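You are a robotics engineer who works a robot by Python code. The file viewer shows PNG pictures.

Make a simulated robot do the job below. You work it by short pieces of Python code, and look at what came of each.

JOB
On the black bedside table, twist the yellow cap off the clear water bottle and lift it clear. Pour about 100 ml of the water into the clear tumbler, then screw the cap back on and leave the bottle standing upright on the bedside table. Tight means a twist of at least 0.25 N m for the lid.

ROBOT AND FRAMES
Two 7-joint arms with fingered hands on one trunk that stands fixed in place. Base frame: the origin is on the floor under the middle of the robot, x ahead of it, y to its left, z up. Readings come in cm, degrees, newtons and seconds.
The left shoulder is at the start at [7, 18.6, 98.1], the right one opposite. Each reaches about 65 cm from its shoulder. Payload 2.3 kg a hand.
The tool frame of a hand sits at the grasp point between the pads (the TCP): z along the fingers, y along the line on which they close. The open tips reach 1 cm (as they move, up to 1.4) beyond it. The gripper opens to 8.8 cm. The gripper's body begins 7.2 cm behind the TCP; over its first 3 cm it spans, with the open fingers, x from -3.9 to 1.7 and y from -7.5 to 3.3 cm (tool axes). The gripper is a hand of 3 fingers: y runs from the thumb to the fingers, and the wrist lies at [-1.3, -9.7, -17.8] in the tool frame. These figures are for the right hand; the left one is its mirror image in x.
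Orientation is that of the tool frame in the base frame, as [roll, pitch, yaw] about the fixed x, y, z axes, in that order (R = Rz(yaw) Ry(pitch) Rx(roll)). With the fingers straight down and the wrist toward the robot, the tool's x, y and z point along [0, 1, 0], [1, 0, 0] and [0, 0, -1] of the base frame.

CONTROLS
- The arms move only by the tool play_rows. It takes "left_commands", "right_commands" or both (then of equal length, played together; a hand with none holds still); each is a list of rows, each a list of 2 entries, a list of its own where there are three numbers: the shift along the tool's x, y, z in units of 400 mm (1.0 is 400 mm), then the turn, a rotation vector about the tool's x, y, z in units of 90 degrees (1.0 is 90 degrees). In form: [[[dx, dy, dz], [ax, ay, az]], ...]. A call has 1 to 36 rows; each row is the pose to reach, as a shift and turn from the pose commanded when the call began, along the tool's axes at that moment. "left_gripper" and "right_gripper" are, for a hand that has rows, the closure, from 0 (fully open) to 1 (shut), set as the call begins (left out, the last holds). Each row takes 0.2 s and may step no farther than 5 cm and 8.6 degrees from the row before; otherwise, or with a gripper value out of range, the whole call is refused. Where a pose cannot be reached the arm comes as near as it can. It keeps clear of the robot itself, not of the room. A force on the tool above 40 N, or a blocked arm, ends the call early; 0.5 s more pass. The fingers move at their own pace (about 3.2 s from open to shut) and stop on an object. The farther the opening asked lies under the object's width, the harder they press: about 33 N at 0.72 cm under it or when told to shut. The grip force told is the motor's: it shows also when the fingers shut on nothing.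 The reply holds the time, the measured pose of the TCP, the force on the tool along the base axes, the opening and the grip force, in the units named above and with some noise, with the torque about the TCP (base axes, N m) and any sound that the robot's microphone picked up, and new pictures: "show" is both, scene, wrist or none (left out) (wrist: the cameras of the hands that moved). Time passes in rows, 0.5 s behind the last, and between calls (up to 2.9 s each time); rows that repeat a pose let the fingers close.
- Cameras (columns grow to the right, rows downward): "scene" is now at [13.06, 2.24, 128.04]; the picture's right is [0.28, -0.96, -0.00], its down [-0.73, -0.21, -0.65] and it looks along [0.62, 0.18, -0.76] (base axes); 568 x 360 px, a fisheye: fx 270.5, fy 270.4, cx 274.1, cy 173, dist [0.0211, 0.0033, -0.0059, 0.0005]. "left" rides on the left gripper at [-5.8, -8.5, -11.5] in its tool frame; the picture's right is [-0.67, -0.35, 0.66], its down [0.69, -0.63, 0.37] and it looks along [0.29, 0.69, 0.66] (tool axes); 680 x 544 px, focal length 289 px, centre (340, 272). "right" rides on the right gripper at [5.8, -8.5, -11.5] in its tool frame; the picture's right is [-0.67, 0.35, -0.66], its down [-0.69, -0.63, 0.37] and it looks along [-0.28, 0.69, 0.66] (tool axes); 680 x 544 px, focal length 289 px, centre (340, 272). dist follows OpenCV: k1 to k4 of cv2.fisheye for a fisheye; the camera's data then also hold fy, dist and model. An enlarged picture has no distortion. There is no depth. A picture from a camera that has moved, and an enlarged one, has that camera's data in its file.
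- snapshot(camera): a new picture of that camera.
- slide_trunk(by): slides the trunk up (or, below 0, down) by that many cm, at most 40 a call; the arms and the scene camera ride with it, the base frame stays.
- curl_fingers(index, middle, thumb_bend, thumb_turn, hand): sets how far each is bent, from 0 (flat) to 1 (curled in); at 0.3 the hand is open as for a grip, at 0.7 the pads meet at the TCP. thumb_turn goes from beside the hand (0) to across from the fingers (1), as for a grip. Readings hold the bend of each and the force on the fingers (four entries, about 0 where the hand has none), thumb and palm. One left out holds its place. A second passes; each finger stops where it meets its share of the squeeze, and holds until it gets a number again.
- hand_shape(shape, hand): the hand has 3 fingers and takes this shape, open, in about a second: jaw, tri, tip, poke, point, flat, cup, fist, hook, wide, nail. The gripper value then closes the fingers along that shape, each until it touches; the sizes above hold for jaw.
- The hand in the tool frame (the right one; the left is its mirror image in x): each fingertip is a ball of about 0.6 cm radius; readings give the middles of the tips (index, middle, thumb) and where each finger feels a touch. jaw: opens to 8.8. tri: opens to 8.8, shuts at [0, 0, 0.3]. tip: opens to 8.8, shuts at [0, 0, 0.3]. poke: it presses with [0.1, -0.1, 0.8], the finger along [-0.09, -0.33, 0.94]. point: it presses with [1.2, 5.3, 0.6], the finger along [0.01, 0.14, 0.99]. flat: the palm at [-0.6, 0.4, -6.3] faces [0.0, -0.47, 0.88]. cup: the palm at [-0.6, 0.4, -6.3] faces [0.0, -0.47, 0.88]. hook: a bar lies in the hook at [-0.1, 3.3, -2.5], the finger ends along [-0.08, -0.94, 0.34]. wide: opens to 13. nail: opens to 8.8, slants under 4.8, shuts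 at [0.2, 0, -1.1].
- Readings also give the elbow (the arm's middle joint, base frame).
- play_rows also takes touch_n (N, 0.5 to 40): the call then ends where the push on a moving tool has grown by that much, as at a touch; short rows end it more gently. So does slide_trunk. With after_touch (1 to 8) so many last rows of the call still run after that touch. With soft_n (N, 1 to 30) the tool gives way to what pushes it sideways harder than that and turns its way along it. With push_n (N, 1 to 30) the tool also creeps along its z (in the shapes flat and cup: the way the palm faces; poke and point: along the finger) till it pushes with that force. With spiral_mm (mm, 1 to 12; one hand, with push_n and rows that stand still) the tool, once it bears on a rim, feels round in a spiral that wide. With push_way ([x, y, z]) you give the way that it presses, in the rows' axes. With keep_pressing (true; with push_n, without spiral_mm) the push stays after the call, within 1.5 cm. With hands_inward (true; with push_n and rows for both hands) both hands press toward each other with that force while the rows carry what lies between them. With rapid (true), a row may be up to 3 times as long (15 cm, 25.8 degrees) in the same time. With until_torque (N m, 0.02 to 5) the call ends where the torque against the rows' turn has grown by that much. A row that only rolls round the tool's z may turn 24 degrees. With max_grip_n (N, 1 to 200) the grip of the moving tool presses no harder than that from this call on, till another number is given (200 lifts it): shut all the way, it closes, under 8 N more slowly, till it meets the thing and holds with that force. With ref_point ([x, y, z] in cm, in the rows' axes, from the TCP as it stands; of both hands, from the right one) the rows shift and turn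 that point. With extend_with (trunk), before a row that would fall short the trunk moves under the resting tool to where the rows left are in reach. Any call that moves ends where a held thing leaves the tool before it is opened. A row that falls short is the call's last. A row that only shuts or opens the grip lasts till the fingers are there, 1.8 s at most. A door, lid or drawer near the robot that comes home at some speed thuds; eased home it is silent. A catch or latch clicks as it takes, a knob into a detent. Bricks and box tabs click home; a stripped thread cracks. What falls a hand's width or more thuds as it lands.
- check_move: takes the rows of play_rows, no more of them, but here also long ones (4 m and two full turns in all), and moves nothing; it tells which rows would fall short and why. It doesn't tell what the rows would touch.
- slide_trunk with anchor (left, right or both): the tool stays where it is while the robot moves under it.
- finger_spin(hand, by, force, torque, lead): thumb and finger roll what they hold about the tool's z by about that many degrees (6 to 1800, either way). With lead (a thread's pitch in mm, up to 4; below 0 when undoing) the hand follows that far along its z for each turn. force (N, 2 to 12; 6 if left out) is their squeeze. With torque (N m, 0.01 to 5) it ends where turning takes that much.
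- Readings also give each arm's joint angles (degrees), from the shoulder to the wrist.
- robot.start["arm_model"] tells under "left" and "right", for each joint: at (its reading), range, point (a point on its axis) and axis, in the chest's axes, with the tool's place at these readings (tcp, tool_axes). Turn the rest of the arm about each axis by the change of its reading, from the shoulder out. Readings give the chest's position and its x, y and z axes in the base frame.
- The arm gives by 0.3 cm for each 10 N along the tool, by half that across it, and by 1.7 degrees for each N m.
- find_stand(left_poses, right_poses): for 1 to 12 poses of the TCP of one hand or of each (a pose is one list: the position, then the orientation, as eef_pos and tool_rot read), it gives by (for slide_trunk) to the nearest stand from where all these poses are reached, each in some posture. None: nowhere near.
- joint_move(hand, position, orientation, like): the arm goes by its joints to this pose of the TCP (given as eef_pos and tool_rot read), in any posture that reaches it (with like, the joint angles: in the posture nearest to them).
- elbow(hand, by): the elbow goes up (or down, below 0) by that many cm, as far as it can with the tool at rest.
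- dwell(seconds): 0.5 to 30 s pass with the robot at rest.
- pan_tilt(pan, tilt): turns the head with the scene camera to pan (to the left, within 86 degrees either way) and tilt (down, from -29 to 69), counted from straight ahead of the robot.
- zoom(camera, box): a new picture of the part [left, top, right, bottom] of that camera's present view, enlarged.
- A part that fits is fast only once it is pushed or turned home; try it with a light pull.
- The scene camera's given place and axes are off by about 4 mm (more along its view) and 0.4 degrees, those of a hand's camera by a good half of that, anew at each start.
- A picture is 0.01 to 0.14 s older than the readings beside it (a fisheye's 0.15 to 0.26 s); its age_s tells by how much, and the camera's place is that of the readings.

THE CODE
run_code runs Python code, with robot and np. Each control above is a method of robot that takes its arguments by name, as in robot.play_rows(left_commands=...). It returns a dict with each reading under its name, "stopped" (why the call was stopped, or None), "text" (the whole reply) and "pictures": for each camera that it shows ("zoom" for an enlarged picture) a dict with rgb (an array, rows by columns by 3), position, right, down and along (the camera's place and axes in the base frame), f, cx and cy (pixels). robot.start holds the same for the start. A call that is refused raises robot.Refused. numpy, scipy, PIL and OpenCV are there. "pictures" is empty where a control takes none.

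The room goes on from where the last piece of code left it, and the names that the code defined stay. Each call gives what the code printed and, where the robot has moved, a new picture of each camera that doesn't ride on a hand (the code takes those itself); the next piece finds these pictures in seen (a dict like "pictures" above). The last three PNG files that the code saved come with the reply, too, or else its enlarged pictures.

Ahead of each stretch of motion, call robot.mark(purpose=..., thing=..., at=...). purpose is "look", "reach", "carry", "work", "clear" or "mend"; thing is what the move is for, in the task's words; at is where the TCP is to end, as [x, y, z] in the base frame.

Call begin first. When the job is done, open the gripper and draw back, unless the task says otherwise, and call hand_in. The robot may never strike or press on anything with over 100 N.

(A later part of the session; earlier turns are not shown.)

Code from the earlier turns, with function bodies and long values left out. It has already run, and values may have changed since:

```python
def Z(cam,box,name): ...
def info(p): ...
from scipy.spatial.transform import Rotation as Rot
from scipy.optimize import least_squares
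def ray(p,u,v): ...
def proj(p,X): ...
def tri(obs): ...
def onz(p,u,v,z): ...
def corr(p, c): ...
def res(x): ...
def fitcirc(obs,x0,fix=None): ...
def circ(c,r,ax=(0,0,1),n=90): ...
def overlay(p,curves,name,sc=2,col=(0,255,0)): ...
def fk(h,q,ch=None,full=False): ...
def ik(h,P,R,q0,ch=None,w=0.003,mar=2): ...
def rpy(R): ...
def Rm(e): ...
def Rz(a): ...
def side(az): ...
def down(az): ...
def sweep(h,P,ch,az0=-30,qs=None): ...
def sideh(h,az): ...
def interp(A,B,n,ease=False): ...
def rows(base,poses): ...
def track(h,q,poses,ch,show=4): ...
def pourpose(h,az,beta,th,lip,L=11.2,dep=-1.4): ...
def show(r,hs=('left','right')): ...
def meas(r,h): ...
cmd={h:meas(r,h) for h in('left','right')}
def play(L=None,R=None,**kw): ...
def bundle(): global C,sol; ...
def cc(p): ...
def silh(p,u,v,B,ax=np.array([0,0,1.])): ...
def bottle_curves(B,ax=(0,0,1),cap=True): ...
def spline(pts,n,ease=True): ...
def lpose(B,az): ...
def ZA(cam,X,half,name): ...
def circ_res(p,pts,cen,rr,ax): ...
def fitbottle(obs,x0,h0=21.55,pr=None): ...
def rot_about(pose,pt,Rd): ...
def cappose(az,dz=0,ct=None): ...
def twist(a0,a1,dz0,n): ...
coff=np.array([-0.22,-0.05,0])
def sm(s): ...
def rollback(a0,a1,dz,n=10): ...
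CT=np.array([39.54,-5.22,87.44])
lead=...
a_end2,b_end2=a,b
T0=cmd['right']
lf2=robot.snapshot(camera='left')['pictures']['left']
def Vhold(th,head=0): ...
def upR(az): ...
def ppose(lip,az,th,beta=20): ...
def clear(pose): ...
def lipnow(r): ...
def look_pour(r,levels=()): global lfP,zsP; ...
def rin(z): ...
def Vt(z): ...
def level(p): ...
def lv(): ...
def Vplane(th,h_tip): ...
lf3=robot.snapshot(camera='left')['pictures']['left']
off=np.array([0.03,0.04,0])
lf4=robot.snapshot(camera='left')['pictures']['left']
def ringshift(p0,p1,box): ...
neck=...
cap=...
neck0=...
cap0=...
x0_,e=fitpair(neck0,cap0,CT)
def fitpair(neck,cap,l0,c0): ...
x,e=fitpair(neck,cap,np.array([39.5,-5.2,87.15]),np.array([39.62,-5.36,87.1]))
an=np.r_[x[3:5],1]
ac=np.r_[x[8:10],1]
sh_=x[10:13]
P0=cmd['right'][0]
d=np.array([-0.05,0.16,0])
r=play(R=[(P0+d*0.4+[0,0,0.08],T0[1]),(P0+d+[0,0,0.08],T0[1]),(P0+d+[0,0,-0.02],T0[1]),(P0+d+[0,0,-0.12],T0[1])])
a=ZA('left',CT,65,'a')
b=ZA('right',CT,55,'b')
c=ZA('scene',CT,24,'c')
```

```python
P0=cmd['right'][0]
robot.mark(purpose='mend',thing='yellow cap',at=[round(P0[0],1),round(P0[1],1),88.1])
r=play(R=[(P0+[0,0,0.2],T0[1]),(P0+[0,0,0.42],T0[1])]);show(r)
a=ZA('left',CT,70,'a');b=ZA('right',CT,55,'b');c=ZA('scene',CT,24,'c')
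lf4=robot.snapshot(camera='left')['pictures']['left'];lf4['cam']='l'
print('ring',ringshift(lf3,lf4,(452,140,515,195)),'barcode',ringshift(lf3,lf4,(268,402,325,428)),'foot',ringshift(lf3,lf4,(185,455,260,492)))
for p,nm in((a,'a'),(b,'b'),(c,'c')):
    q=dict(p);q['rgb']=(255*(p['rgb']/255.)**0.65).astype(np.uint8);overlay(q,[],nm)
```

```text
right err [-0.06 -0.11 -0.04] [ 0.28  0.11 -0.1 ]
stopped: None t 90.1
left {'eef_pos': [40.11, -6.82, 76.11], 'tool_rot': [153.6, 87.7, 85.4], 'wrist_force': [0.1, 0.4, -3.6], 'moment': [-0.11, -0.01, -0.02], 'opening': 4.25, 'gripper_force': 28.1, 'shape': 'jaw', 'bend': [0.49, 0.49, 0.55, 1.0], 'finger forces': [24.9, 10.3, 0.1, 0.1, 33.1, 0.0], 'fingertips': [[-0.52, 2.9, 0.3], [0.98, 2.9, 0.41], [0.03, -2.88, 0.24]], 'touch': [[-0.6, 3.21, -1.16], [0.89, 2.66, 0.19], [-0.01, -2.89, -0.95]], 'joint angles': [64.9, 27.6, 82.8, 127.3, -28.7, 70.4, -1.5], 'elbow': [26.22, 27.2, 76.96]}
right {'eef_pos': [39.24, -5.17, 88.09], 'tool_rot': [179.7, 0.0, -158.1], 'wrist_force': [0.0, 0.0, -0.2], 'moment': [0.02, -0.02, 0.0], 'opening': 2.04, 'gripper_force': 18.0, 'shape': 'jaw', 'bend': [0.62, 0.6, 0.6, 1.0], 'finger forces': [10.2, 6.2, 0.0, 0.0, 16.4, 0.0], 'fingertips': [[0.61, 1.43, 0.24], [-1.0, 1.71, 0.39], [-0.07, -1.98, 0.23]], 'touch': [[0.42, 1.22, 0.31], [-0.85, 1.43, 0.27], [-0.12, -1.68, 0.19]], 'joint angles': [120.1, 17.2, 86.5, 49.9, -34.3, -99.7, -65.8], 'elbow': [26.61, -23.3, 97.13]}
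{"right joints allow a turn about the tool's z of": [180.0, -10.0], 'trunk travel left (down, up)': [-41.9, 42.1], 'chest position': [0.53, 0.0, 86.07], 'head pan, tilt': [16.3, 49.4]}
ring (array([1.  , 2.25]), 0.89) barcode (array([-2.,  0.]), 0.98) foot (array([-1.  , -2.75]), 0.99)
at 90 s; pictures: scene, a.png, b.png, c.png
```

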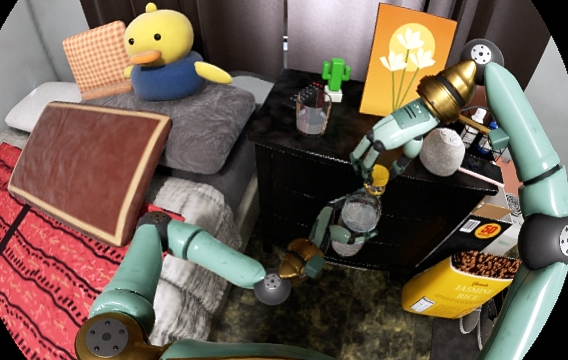

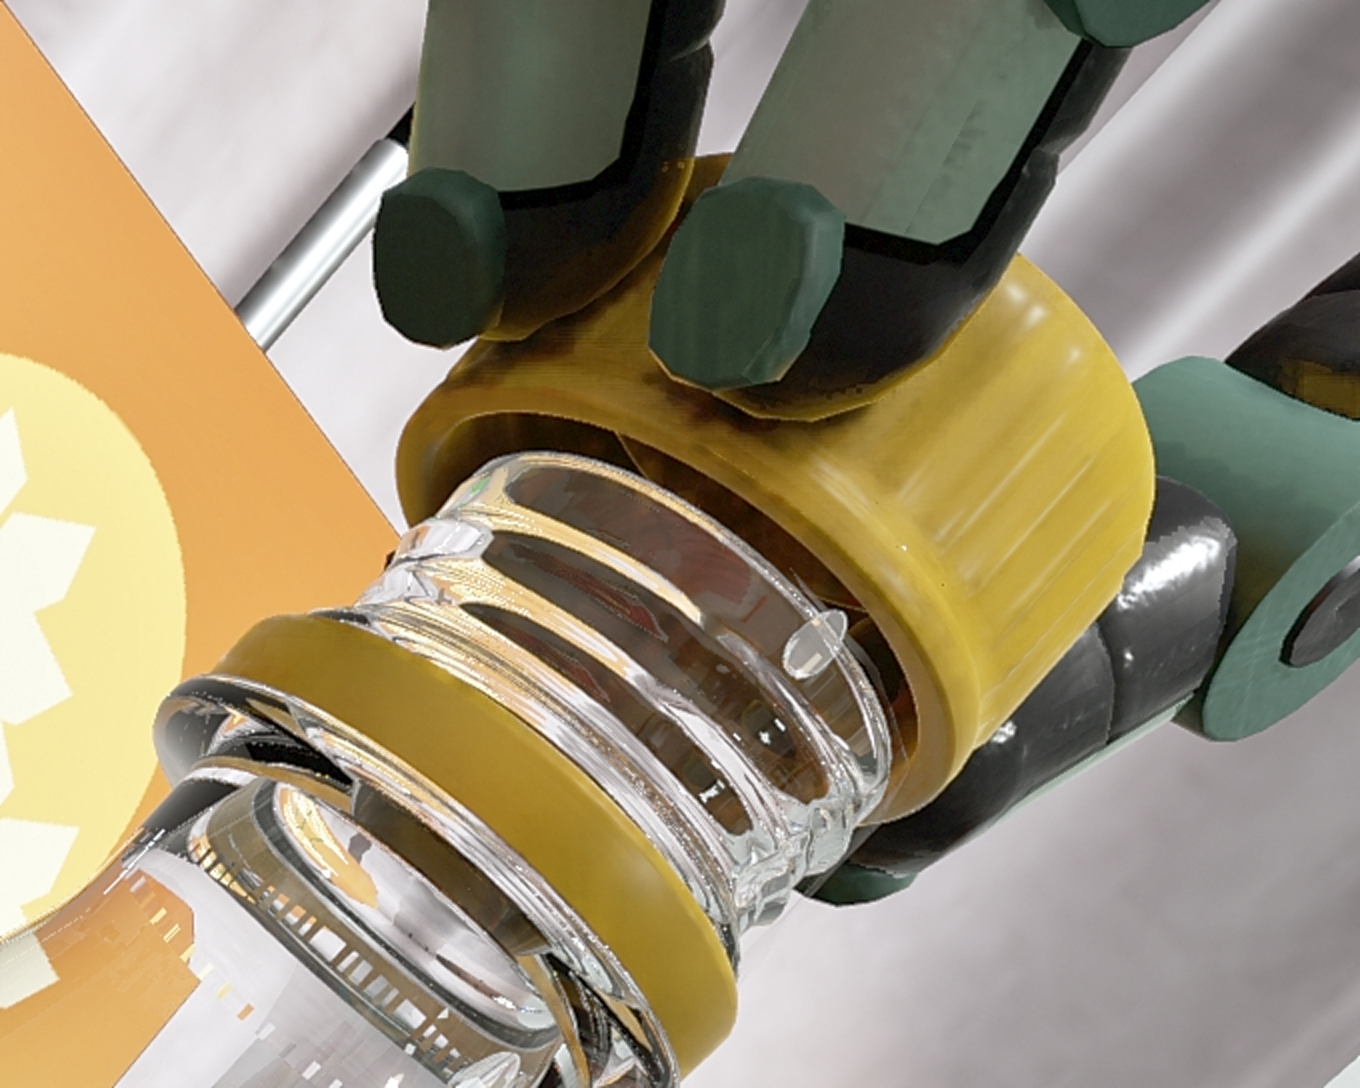

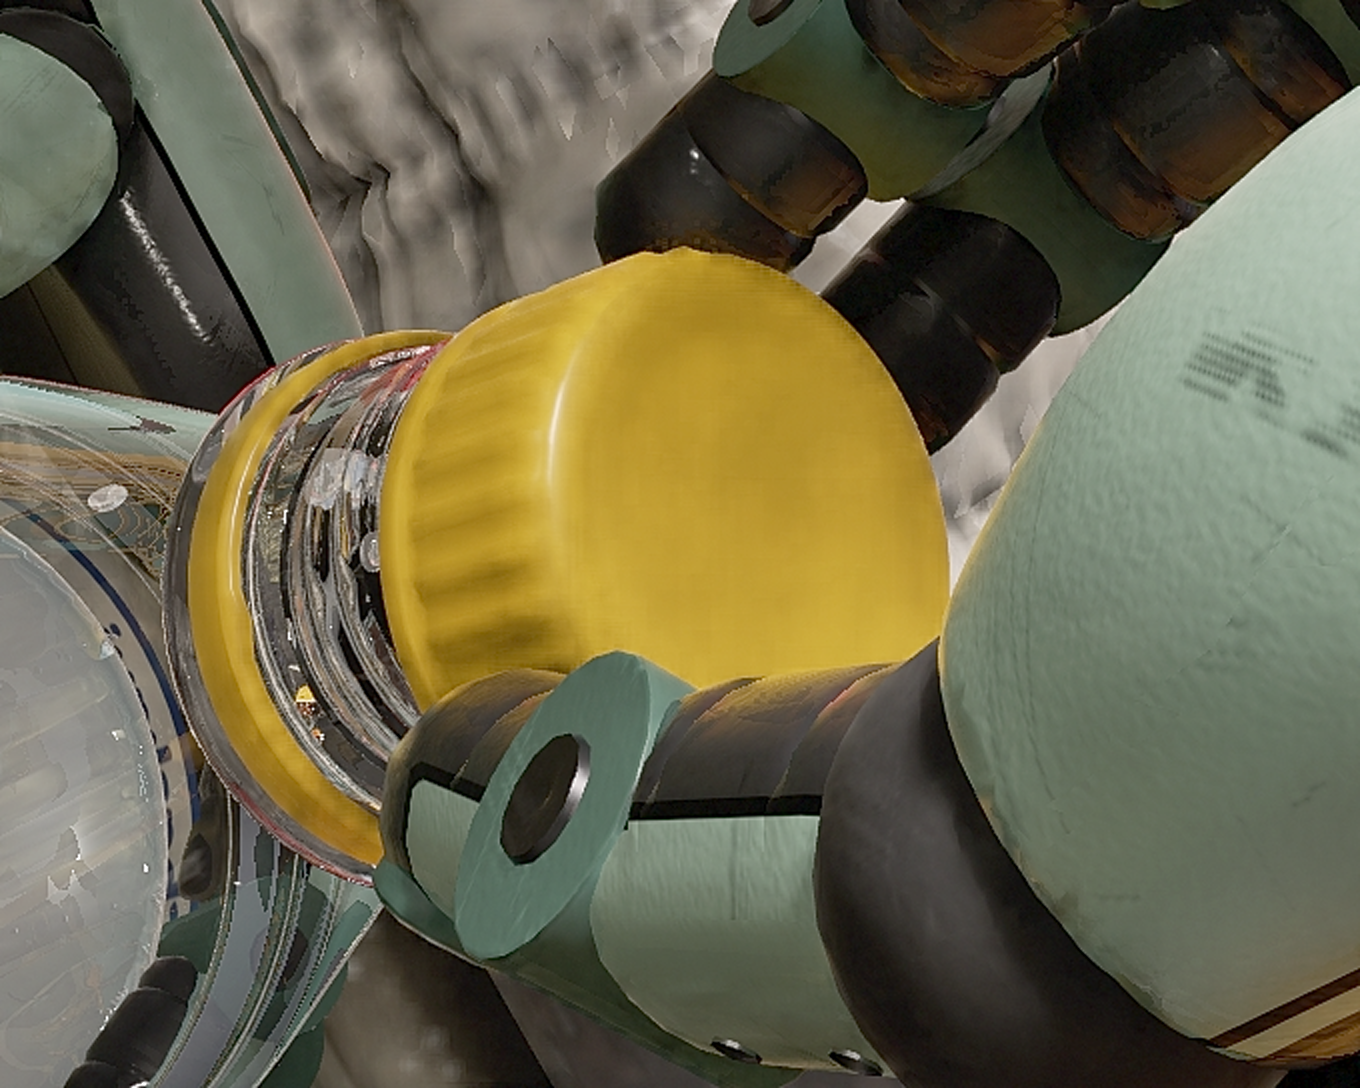

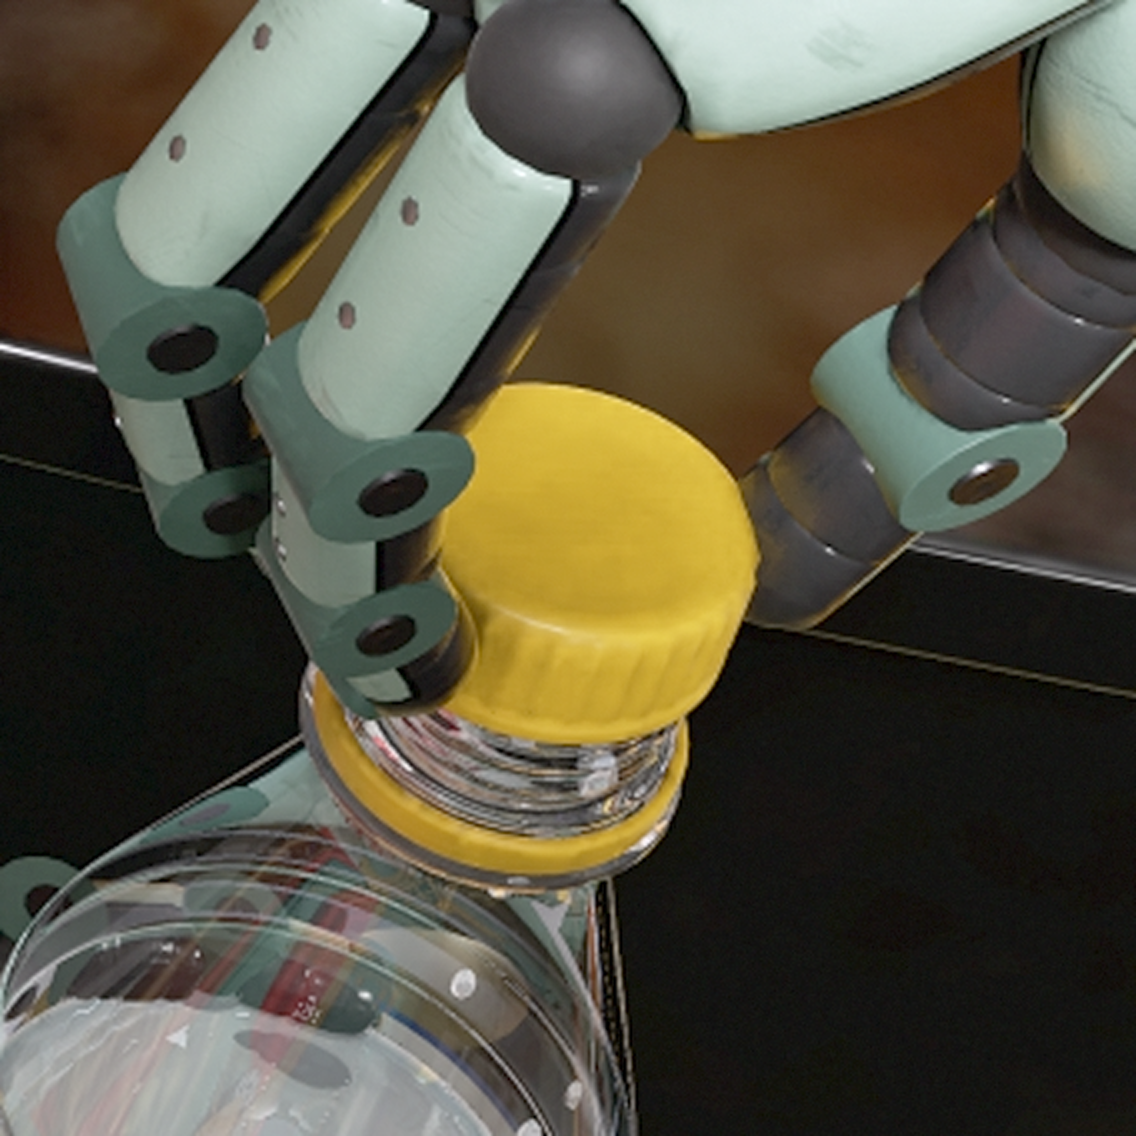

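```python
def H(pts): return [((u-0.5)/2,(v-0.5)/2) for u,v in pts]
neck=[(a,19.6,1.63,H([(153,735),(180,685)])),
(a,21.38,1.21,H([(490,463),(550,451),(660,483),(780,570),(865,685),(891,760)])),
(a,20.17,1.52,H([(290,614),(400,642),(540,720),(660,835),(737,1000)])),
(b,19.6,1.63,H([(162,600),(180,490),(240,392),(330,343),(195,755),(280,840),(365,882)])),
(c,19.6,1.63,H([(298,710),(320,780),(400,850),(530,893),(630,865),(680,800)])),
(lf4,0.2,3.02,[(176,447.3),(197,474.3),(224,482.3)])]
cap=[(a,0,1.56,H([(395,470),(412,412),(405,525),(885,823),(940,795)])),
(a,0,1.33,H([(450,428),(510,411),(620,432),(740,497),(850,597),(905,680),(917,735)])),
(a,1.15,1.48,H([(720,153),(1020,254),(1090,325),(1140,415),(1156,490)])),
(b,1.19,1.47,H([(690,248),(820,295),(910,425),(949,570)])),
(b,0,1.56,H([(379,530),(400,425),(415,700)])),
(c,1.19,1.47,H([(540,382),(650,408),(730,480),(758,560)])),
(c,0,1.56,H([(480,728),(580,745),(670,722)]))]
x,e=fitpair(neck,cap,np.array([39.55,-5.35,87.2]),np.array([39.5,-5.26,87.35]));print('lip',x[:3],np.degrees(x[3:5]),'cap',x[5:8],np.degrees(x[8:10]),'diff',x[5:8]-x[:3],x[10:]);print(e[:-9].std(),e)
an=np.r_[x[3:5],1];ac=np.r_[x[8:10],1]
sh_=x[10:13];overlay(cc(a),[circ(x[:3]+sh_,1.22,an),circ(x[:3]+sh_-1.8*an,1.63,an),circ(x[5:8]+sh_,1.56,ac),circ(x[5:8]+sh_,1.33,ac),circ(x[5:8]+sh_+1.19*ac,1.47,ac)],'a')
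```

```text
lip [39.28 -5.37 87.11] [-0.81 -0.79] cap [39.42 -5.27 87.11] [2.25 1.72] diff [ 0.14  0.1  -0.  ] [ 0.03 -0.    0.04 -0.03 -0.13 -0.04  0.    0.13  0.  ]
0.02891496228275678 [ 0.   -0.05 -0.03  0.04  0.04  0.05  0.06  0.02 -0.   -0.01 -0.05 -0.05 -0.01  0.   -0.   -0.03 -0.04 -0.04  0.02  0.03 -0.01 -0.01  0.04  0.
  0.   -0.06  0.01  0.    0.01  0.01  0.01 -0.01 -0.03 -0.03 -0.03 -0.01 -0.    0.01  0.01 -0.01 -0.04  0.   -0.03 -0.02 -0.01 -0.01  0.03  0.02
  0.02 -0.04  0.01  0.04 -0.03 -0.03 -0.03  0.05  0.01 -0.06 -0.02  0.02  0.01 -0.    0.01 -0.01 -0.03 -0.01  0.    0.03  0.  ]
at 90 s; pictures: a.png
```

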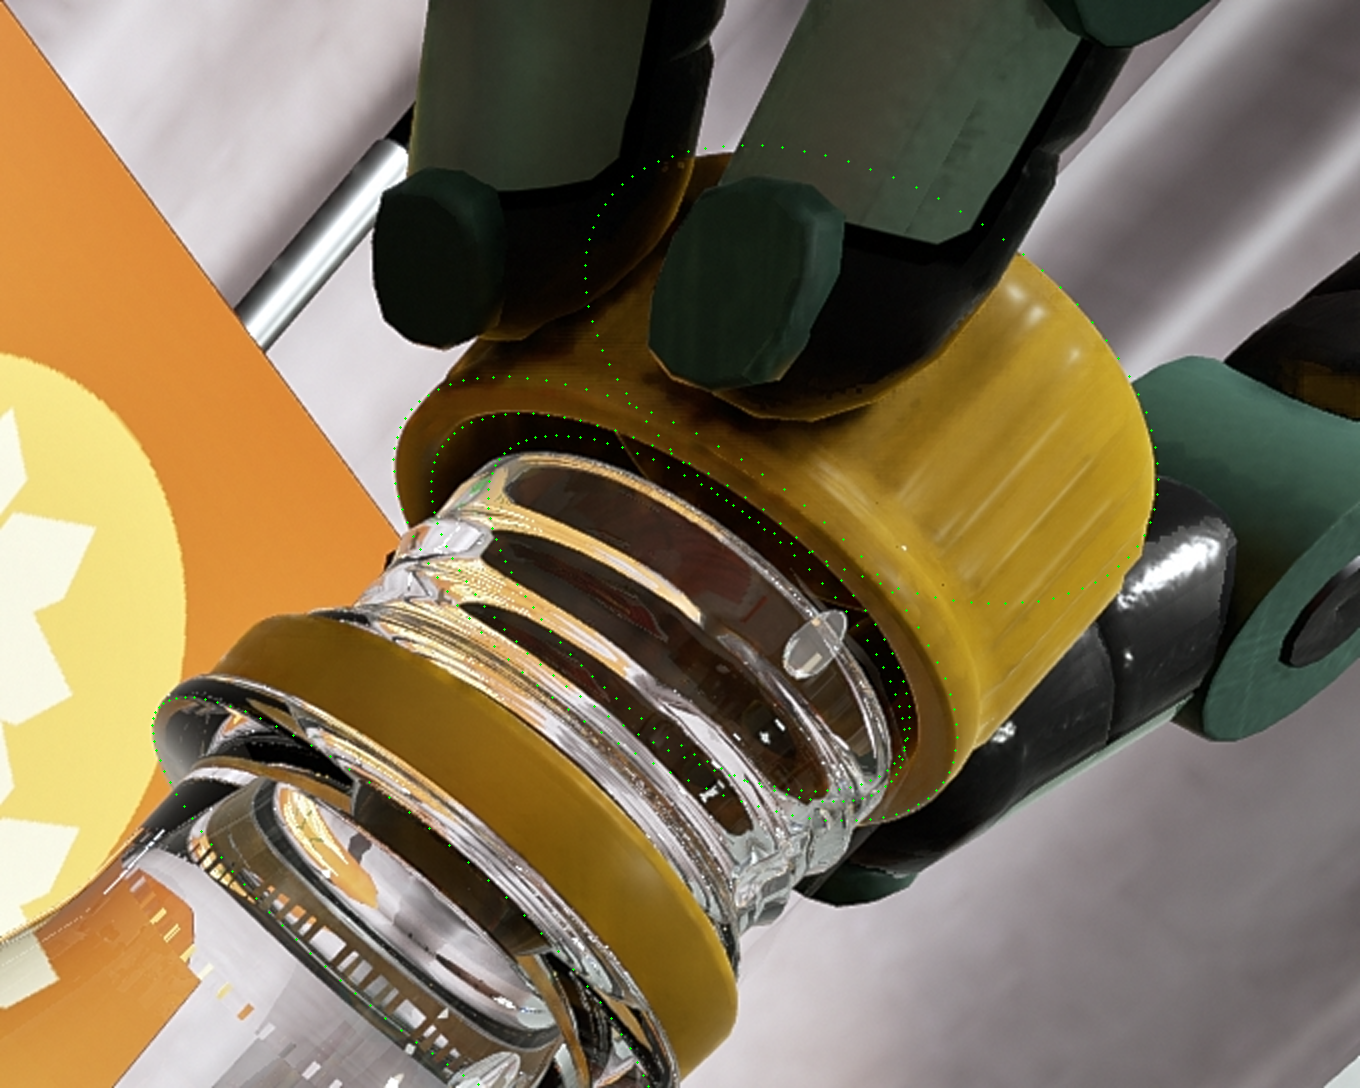

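```python
neckB=neck+[(b,20.17,1.52,H([(400,330),(440,332)])),(c,20.17,1.52,H([(689,745)])),(b,19.77,1.54,H([(188,590),(205,490),(215,730),(290,820),(372,865)])),(c,19.77,1.54,H([(313,715),(340,785),(420,845),(530,874),(630,845)]))]
sets=[(neck0,cap0,x0_),(neckB,cap,x)]
keys=sorted({('n',h,r_) for s_ in sets for _,h,r_,_ in s_[0]}|{('c',h,r_) for s_ in sets for _,h,r_,_ in s_[1]})
def fj(d):
    dk={k:d[38+2*i:40+2*i] for i,k in enumerate(keys)};o=[]
    for j,(N,Cp,xx) in enumerate(sets):
        X=xx+d[19*j:19*j+19]
        an=np.r_[X[3:5],1];an/=np.linalg.norm(an);ac=np.r_[X[8:10],1];ac/=np.linalg.norm(ac)
        sh={'l':X[10:13],'r':X[13:16],'s':X[16:19]}
        for p,h,r_,pts in N:k=dk['n',h,r_];o+=circ_res(cc(p),pts,X[:3]+an*(h+k[0]-21.4)+sh[p['cam']],r_+k[1],an)
        for p,h,r_,pts in Cp:k=dk['c',h,r_];o+=circ_res(cc(p),pts,X[5:8]+ac*(h+k[0])+sh[p['cam']],r_+k[1],ac)
        o+=list(X[10:]*0.1)
    return np.r_[o,d[38:]*0.3,d[:38]*0.01]
s_=least_squares(fj,np.zeros(38+2*len(keys)),x_scale=0.05,max_nfev=25)
for j in range(2):
    X=sets[j][2]+s_.x[19*j:19*j+19];print('lip',X[:3],np.degrees(X[3:5]),'cap',X[5:8],np.degrees(X[8:10]),'diff',X[5:8]-X[:3])
print([(k,s_.x[38+2*i:40+2*i].round(2).tolist()) for i,k in enumerate(keys)],s_.fun[:100].std())
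```

```text
lip [39.43 -5.53 87.26] [-0.93 -0.87] cap [39.42 -5.52 86.56] [1.04 0.13] diff [-0.01  0.01 -0.69]
lip [39.28 -5.37 87.11] [-0.81 -0.79] cap [39.43 -5.28 87.11] [1.7  1.95] diff [ 0.15  0.09 -0.  ]
[(('c', 0, 1.33), [0.0, 0.02]), (('c', 0, 1.56), [-0.01, 0.0]), (('c', 1.15, 1.48), [0.02, 0.01]), (('c', 1.19, 1.47), [-0.01, -0.01]), (('n', 0.2, 3.02), [0.0, -0.01]), (('n', 19.6, 1.63), [0.04, 0.03]), (('n', 19.77, 1.54), [-0.01, 0.02]), (('n', 20.17, 1.52), [0.01, 0.02]), (('n', 21.38, 1.21), [-0.05, -0.0])] 0.016921939817869904
at 90 s; pictures: none, as the robot has not moved
```

```python
P0,R0=cmd['right'];cb=P0+R0@coff+[0,0,-1.0]
Rd=Rot.from_rotvec(np.cross([np.radians(1.9),np.radians(2.1),1],[0,0,1])).as_matrix()
Q=rot_about((P0,R0),cb,Rd);d=np.array([-0.15,-0.09,0]);Q=(Q[0]+d,Q[1]);cb=cb+d;print(Q[0],cb)
robot.mark(purpose='carry',thing='yellow cap',at=(Q[0]-[0,0,0.7]).round(1).tolist())
Rp=[(P0+[0,0,0.12],R0),(Q[0]+[0,0,0.14],Q[1])]+[(Q[0]+[0,0,z],Q[1]) for z in(0.08,0,-0.1,-0.2,-0.3)]
r=play(R=Rp,touch_n=3);show(r)
a=ZA('left',CT,70,'a');b=ZA('right',CT,55,'b');c=ZA('scene',CT,24,'c')
```

```text
[39.11 -5.18 88.12] [39.37 -5.11 87.13]
right err [-0.06 -0.05 -0.  ] [ 0.12 -0.12 -0.17]
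stopped: None t 91.7
left {'eef_pos': [40.12, -6.83, 76.08], 'tool_rot': [151.4, 87.6, 83.4], 'wrist_force': [0.0, 0.3, -2.9], 'moment': [-0.06, 0.0, 0.02], 'opening': 4.28, 'gripper_force': 27.9, 'shape': 'jaw', 'bend': [0.49, 0.49, 0.55, 1.0], 'finger forces': [24.2, 11.4, 0.1, 0.0, 33.4, 0.0], 'fingertips': [[-0.52, 2.9, 0.3], [0.81, 2.86, 0.3], [0.03, -2.88, 0.24]], 'touch': [[-0.58, 3.19, -1.2], [1.08, 2.64, 0.17], [-0.02, -2.91, -0.9]], 'joint angles': [64.9, 27.6, 82.8, 127.3, -28.7, 70.4, -1.5], 'elbow': [26.22, 27.2, 76.96]}
right {'eef_pos': [39.05, -5.23, 87.82], 'tool_rot': [178.7, 2.7, -158.2], 'wrist_force': [-0.1, 0.0, -0.4], 'moment': [0.0, -0.02, -0.03], 'opening': 2.03, 'gripper_force': 17.7, 'shape': 'jaw', 'bend': [0.62, 0.6, 0.58, 1.0], 'finger forces': [10.9, 5.8, 0.0, 0.0, 16.7, 0.0], 'fingertips': [[0.61, 1.43, 0.24], [-1.0, 1.71, 0.39], [-0.06, -1.99, 0.28]], 'touch': [[0.4, 1.26, 0.27], [-0.78, 1.41, 0.27], [0.01, -1.56, 0.17]], 'joint angles': [120.1, 21.6, 87.0, 57.5, -34.5, -94.8, -65.4], 'elbow': [26.05, -24.73, 96.99]}
{"right joints allow a turn about the tool's z of": [180.0, -20.0], 'trunk travel left (down, up)': [-41.9, 42.1], 'chest position': [0.53, -0.02, 86.07], 'head pan, tilt': [16.3, 49.4]}
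at 92 s; pictures: scene, a.png, b.png, c.png
```

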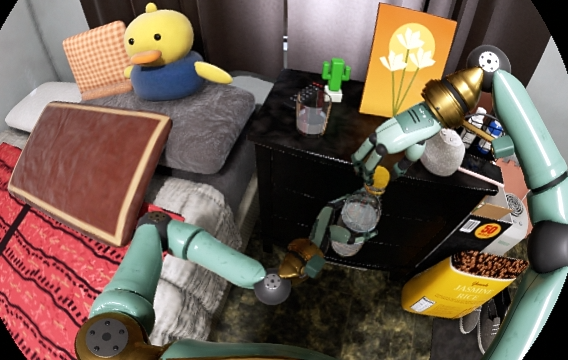

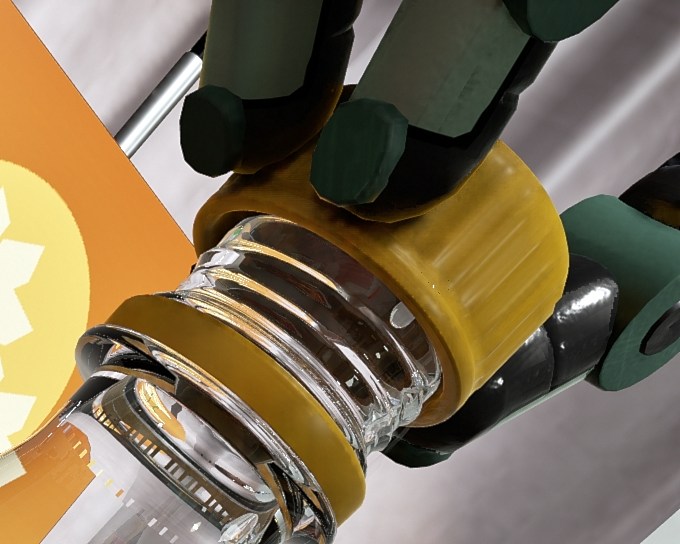

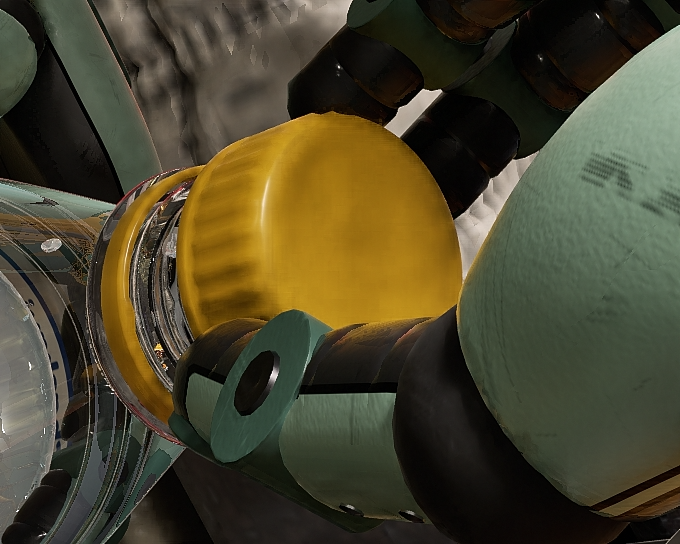

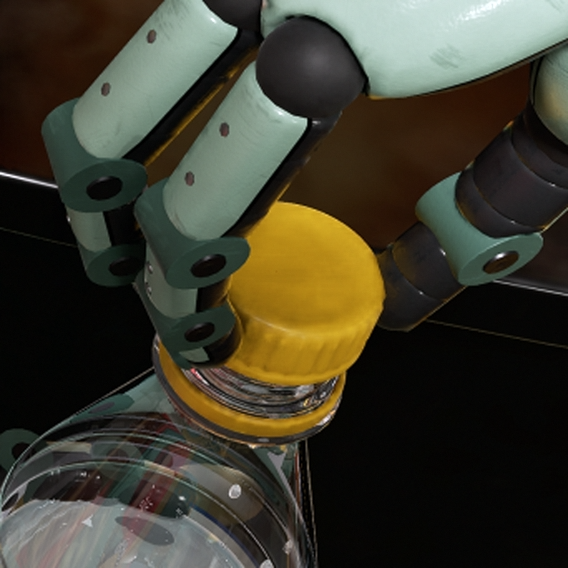

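```python
Rp=[(Q[0]+[0,0,z],Q[1]) for z in(-0.4,-0.5,-0.6,-0.68,-0.76,-0.84,-0.9)]
r=play(R=Rp,touch_n=4);show(r)
if r['stopped']: cmd['right']=(np.r_[Q[0][:2],r['right_eef_pos'][2]-0.03],Q[1])
a=ZA('left',CT,100,'a');b=ZA('right',CT,80,'b')
```

```text
right err [-0.03 -0.07 -0.06] [ 0.08 -0.02 -0.17]
stopped: None t 93.5
left {'eef_pos': [40.1, -6.82, 76.0], 'tool_rot': [149.4, 87.6, 81.4], 'wrist_force': [-0.7, -0.9, -3.8], 'moment': [-0.07, -0.12, 0.02], 'opening': 4.26, 'gripper_force': 28.2, 'shape': 'jaw', 'bend': [0.49, 0.49, 0.55, 1.0], 'finger forces': [23.8, 11.6, 0.1, 0.0, 33.9, 0.1], 'fingertips': [[-0.52, 2.9, 0.3], [1.01, 2.88, 0.28], [0.03, -2.88, 0.24]], 'touch': [[-0.72, 3.13, -1.14], [1.01, 2.59, 0.2], [-0.05, -2.89, -0.93]], 'joint angles': [64.8, 27.5, 82.7, 127.2, -28.9, 70.5, -1.5], 'elbow': [25.98, 27.28, 76.71]}
right {'eef_pos': [39.08, -5.25, 87.16], 'tool_rot': [178.7, 2.6, -158.2], 'wrist_force': [0.1, -0.6, 1.3], 'moment': [-0.03, 0.01, -0.03], 'opening': 2.02, 'gripper_force': 18.2, 'shape': 'jaw', 'bend': [0.61, 0.61, 0.58, 1.0], 'finger forces': [10.6, 6.0, 0.1, 0.0, 16.9, 0.0], 'fingertips': [[0.52, 1.57, 0.27], [-0.96, 1.56, 0.39], [0.08, -2.02, 0.28]], 'touch': [[0.39, 1.2, 0.34], [-0.77, 1.27, 0.32], [0.07, -1.7, 0.13]], 'joint angles': [119.6, 22.2, 86.7, 58.8, -34.7, -93.8, -65.6], 'elbow': [26.08, -25.12, 96.82]}
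{"right joints allow a turn about the tool's z of": [180.0, -20.0], 'trunk travel left (down, up)': [-41.9, 42.1], 'chest position': [0.54, -0.02, 86.07], 'head pan, tilt': [16.3, 49.4]}
at 93 s; pictures: scene, a.png, b.png
```

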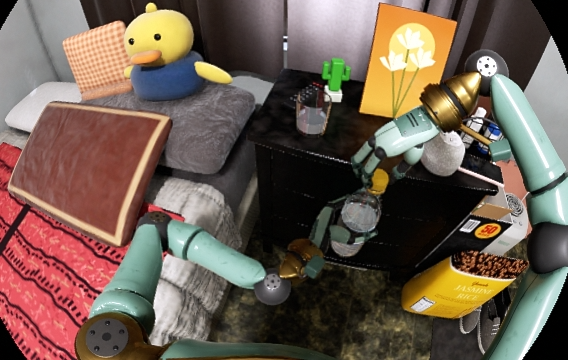

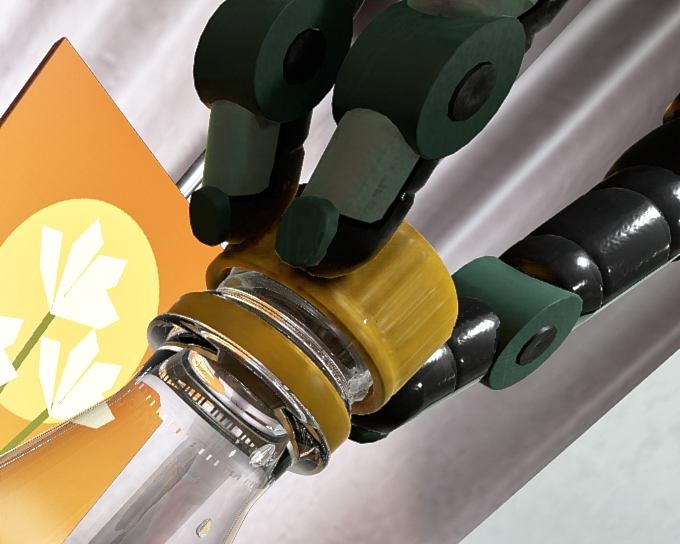

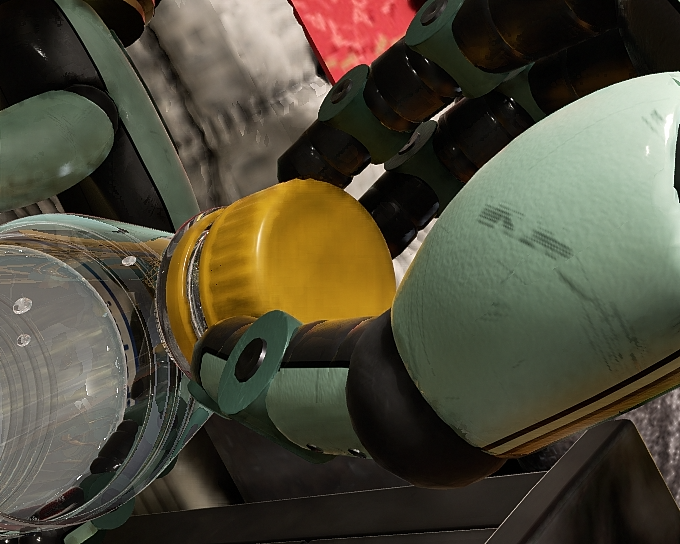

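```python
axn=np.array([np.radians(-0.6),np.radians(-0.6),1]);axn/=np.linalg.norm(axn)
def screw(pose,cen,ang,n,extra=0,ax=None):
    ax=axn if ax is None else ax;o=[]
    for i,t in enumerate(np.linspace(0,ang,n+1)[1:]):
        P,R=rot_about(pose,cen,Rot.from_rotvec(ax*np.radians(t)).as_matrix());o.append((P+ax*(lead*t-extra*min(1,(i+1)/3)),R))
    return o
cen=cb-[0,0,0.9]
Rp=screw(cmd['right'],cen,-162,20,0.06)
ck=robot.check_move(right_commands=rows(cmd['right'],Rp))['text'];print(ck)
if ck.startswith('every row'):
    robot.mark(purpose='work',thing='yellow cap',at=Rp[-1][0].round(1).tolist())
    r=play(R=Rp,until_torque=0.3);show(r)
    a=ZA('left',CT,100,'a');b=ZA('right',CT,80,'b')
```

```text
every row is in reach
right fingertips at the last pose, as now bent (base frame): [[40.9, -5.9, 86.7], [39.8, -6.9, 86.7], [38.3, -3.4, 86.7]]
right err [-0.19 -0.01  0.09] [-0.04 -0.06  0.01]
stopped: None t 97.9
left {'eef_pos': [40.0, -6.76, 76.0], 'tool_rot': [147.4, 87.8, 79.3], 'wrist_force': [-1.7, 0.1, -6.5], 'moment': [-0.08, -0.16, 0.01], 'opening': 4.26, 'gripper_force': 27.6, 'shape': 'jaw', 'bend': [0.49, 0.49, 0.55, 1.0], 'finger forces': [23.8, 11.9, 0.0, 0.1, 34.1, 0.0], 'fingertips': [[-0.52, 2.9, 0.3], [1.01, 2.88, 0.28], [0.03, -2.88, 0.24]], 'touch': [[-0.61, 3.14, -1.19], [1.02, 2.51, 0.29], [0.06, -2.92, -0.93]], 'joint angles': [64.8, 27.6, 82.7, 127.2, -29.0, 70.3, -1.4], 'elbow': [26.28, 27.13, 76.61]}
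right {'eef_pos': [39.39, -4.99, 87.12], 'tool_rot': [179.1, 0.9, 40.0], 'wrist_force': [1.4, -0.4, 2.8], 'moment': [-0.03, -0.06, 0.03], 'opening': 2.09, 'gripper_force': 18.0, 'shape': 'jaw', 'bend': [0.61, 0.6, 0.58, 1.0], 'finger forces': [12.3, 6.8, 0.0, 0.1, 16.9, 0.0], 'fingertips': [[0.6, 1.44, 0.26], [-0.85, 1.68, 0.33], [0.08, -2.02, 0.28]], 'touch': [[0.42, 1.18, 0.32], [-0.6, 1.4, 0.31], [0.1, -1.71, 0.22]], 'joint angles': [157.9, -9.4, 45.1, 77.7, -47.1, -87.0, 100.9], 'elbow': [17.03, -13.08, 106.07]}
{"right joints allow a turn about the tool's z of": [10.0, -170.0], 'trunk travel left (down, up)': [-41.9, 42.1], 'chest position': [0.47, 0.18, 85.95], 'head pan, tilt': [16.3, 49.4]}
at 98 s; pictures: scene, a.png, b.png
```

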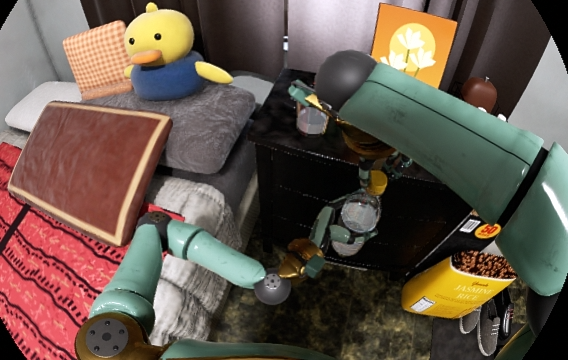

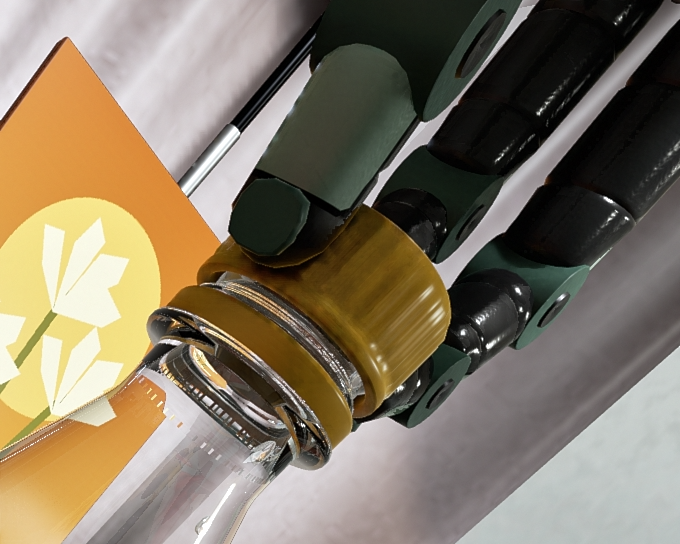

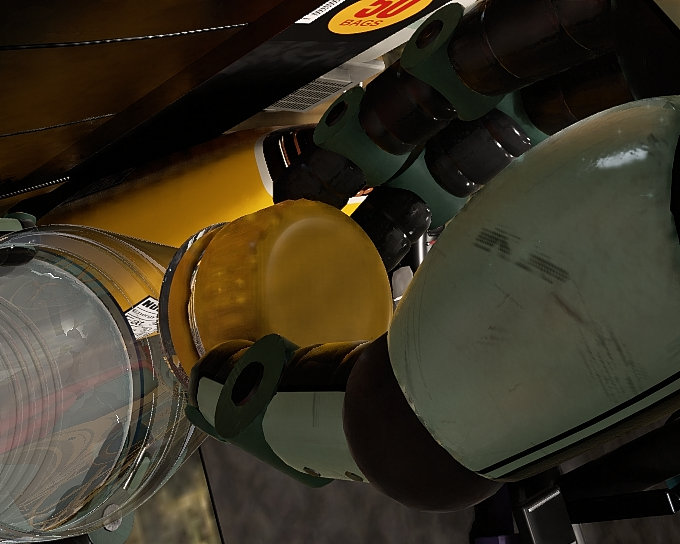

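```python
CT=np.array([39.42,-5.17,87.33])
T=cappose(116,0.04)
Rp=[cmd['right']]+interp(cmd['right'],T,11,True)
print([round(rpy(R)[2]) for P,R in Rp])
ck=robot.check_move(right_commands=rows(cmd['right'],Rp))['text'];print(ck)
if ck.startswith('every row'):
    robot.mark(purpose='work',thing='yellow cap',at=T[0].round(1).tolist())
    r=play(R=Rp,right_gripper=0.44,rapid=True);show(r)
    a=ZA('left',CT,100,'a');b=ZA('right',CT,80,'b');c=ZA('scene',CT,24,'c')
    lf4=robot.snapshot(camera='left')['pictures']['left'];lf4['cam']='l'
    print('ring',ringshift(lf3,lf4,(452,140,515,195)),'foot',ringshift(lf3,lf4,(185,455,260,492)))
```

```text
[40, 44, 54, 70, 90, 112, 134, 156, 176, -168, -158, -154]
every row is in reach
right fingertips at the last pose, as now bent (base frame): [[38.0, -4.2, 86.9], [39.2, -3.3, 86.9], [39.9, -7.1, 86.9]]
right err [-0.07  0.07  0.14] [0.14 0.4  0.1 ]
stopped: None t 101.5
left {'eef_pos': [40.08, -6.83, 76.09], 'tool_rot': [149.9, 87.7, 82.0], 'wrist_force': [0.8, -0.4, -3.0], 'moment': [-0.04, -0.04, 0.01], 'opening': 4.27, 'gripper_force': 27.8, 'shape': 'jaw', 'bend': [0.49, 0.49, 0.55, 1.0], 'finger forces': [24.6, 11.9, 0.1, 0.0, 33.9, 0.0], 'fingertips': [[-0.52, 2.9, 0.3], [1.01, 2.88, 0.28], [0.03, -2.88, 0.24]], 'touch': [[-0.67, 3.16, -1.21], [1.03, 2.59, 0.13], [0.0, -2.98, -0.96]], 'joint angles': [64.9, 27.5, 82.8, 127.4, -28.6, 70.5, -1.6], 'elbow': [26.05, 27.2, 76.65]}
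right {'eef_pos': [39.13, -5.15, 87.34], 'tool_rot': [179.7, -0.3, -153.9], 'wrist_force': [0.0, -0.3, 0.0], 'moment': [0.01, 0.02, 0.02], 'opening': 5.18, 'gripper_force': 0.1, 'shape': 'jaw', 'bend': [0.47, 0.47, 0.45, 0.99], 'finger forces': [0.0, 0.1, 0.0, 0.1, 0.0, 0.1], 'fingertips': [[0.49, 3.09, 0.24], [-0.83, 3.04, 0.32], [0.05, -3.22, 0.32]], 'joint angles': [119.1, 16.3, 85.6, 49.0, -33.5, -101.3, -70.2], 'elbow': [26.8, -22.67, 96.88]}
{"right joints allow a turn about the tool's z of": [180.0, -10.0], 'trunk travel left (down, up)': [-41.9, 42.1], 'chest position': [0.56, -0.15, 86.23], 'head pan, tilt': [16.3, 49.4]}
ring (array([1.25, 3.75]), 0.78) foot (array([-3.75, -0.5 ]), 0.99)
at 102 s; pictures: scene, a.png, b.png, c.png
```

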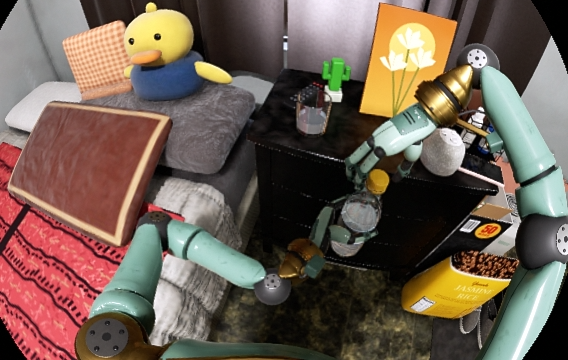

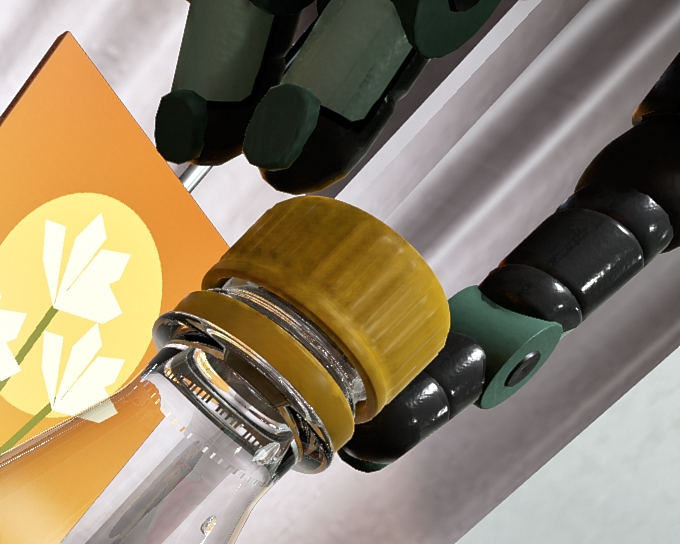

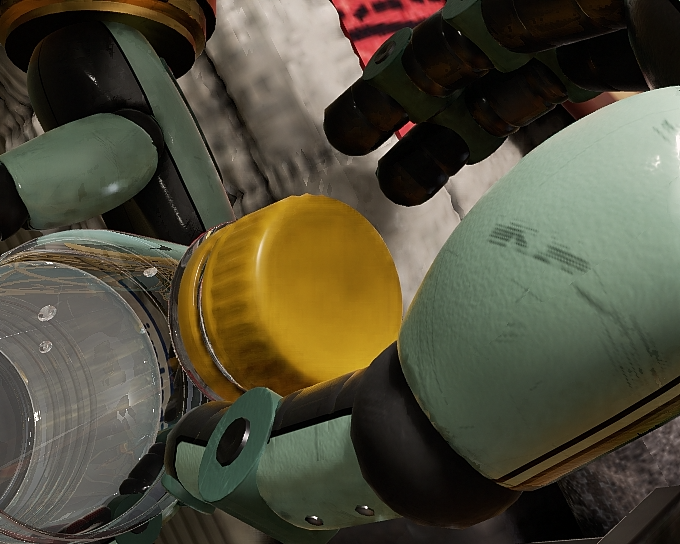

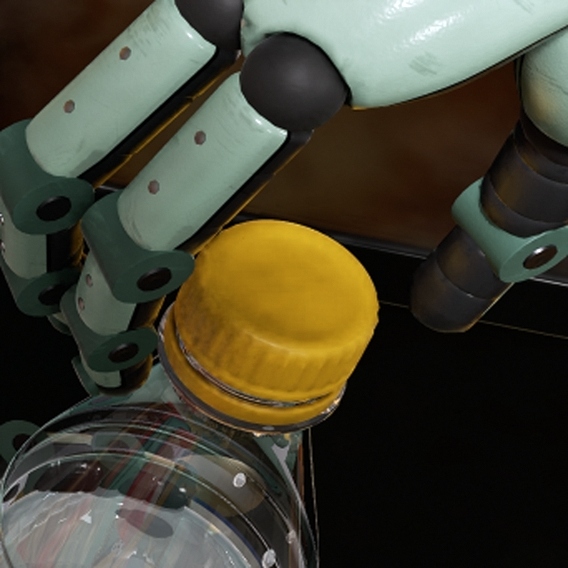

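```python
CT=np.array([39.46,-5.28,87.30])
T=cappose(116,0.03)
r=play(R=[T]*2,right_gripper=1.0,max_grip_n=30);show(r,['right'])
if r['right_gripper_force']>12:
    Rp=twist(116,31,0.03,10)+twist(31,-50,0.03-85*lead,18)
    r=play(R=Rp,until_torque=0.38);show(r)
a=ZA('left',CT,100,'a');b=ZA('right',CT,80,'b')
lf5=robot.snapshot(camera='left')['pictures']['left'];lf5['cam']='l'
print('ring',ringshift(lf4,lf5,(452,140,515,195)),'barcode',ringshift(lf4,lf5,(268,402,325,428)),'foot',ringshift(lf4,lf5,(185,455,260,492)))
```

```text
right err [ 0.03 -0.07 -0.13] [-0.04  0.09 -0.1 ]
stopped: None t 102.4
right {'eef_pos': [39.27, -5.4, 87.03], 'tool_rot': [180.0, -0.1, -154.1], 'wrist_force': [-0.6, -0.5, -0.1], 'moment': [0.0, 0.02, 0.0], 'opening': 3.43, 'gripper_force': 0.1, 'shape': 'jaw', 'bend': [0.56, 0.56, 0.54, 1.0], 'finger forces': [0.1, 0.0, 0.1, 0.1, 0.1, 0.0], 'fingertips': [[0.44, 2.07, 0.38], [-0.87, 2.15, 0.21], [-0.02, -2.6, 0.3]], 'joint angles': [119.1, 16.6, 85.5, 49.2, -33.6, -101.3, -70.2], 'elbow': [27.05, -22.9, 96.95]}
{"right joints allow a turn about the tool's z of": [180.0, -10.0], 'trunk travel left (down, up)': [-41.9, 42.1], 'chest position': [0.56, -0.16, 86.23], 'head pan, tilt': [16.3, 49.4]}
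ring (array([0.75, 1.  ]), 0.96) barcode (array([-0.25, -0.25]), 0.99) foot (array([-1.25,  0.25]), 0.99)
at 103 s; pictures: scene, a.png, b.png
```

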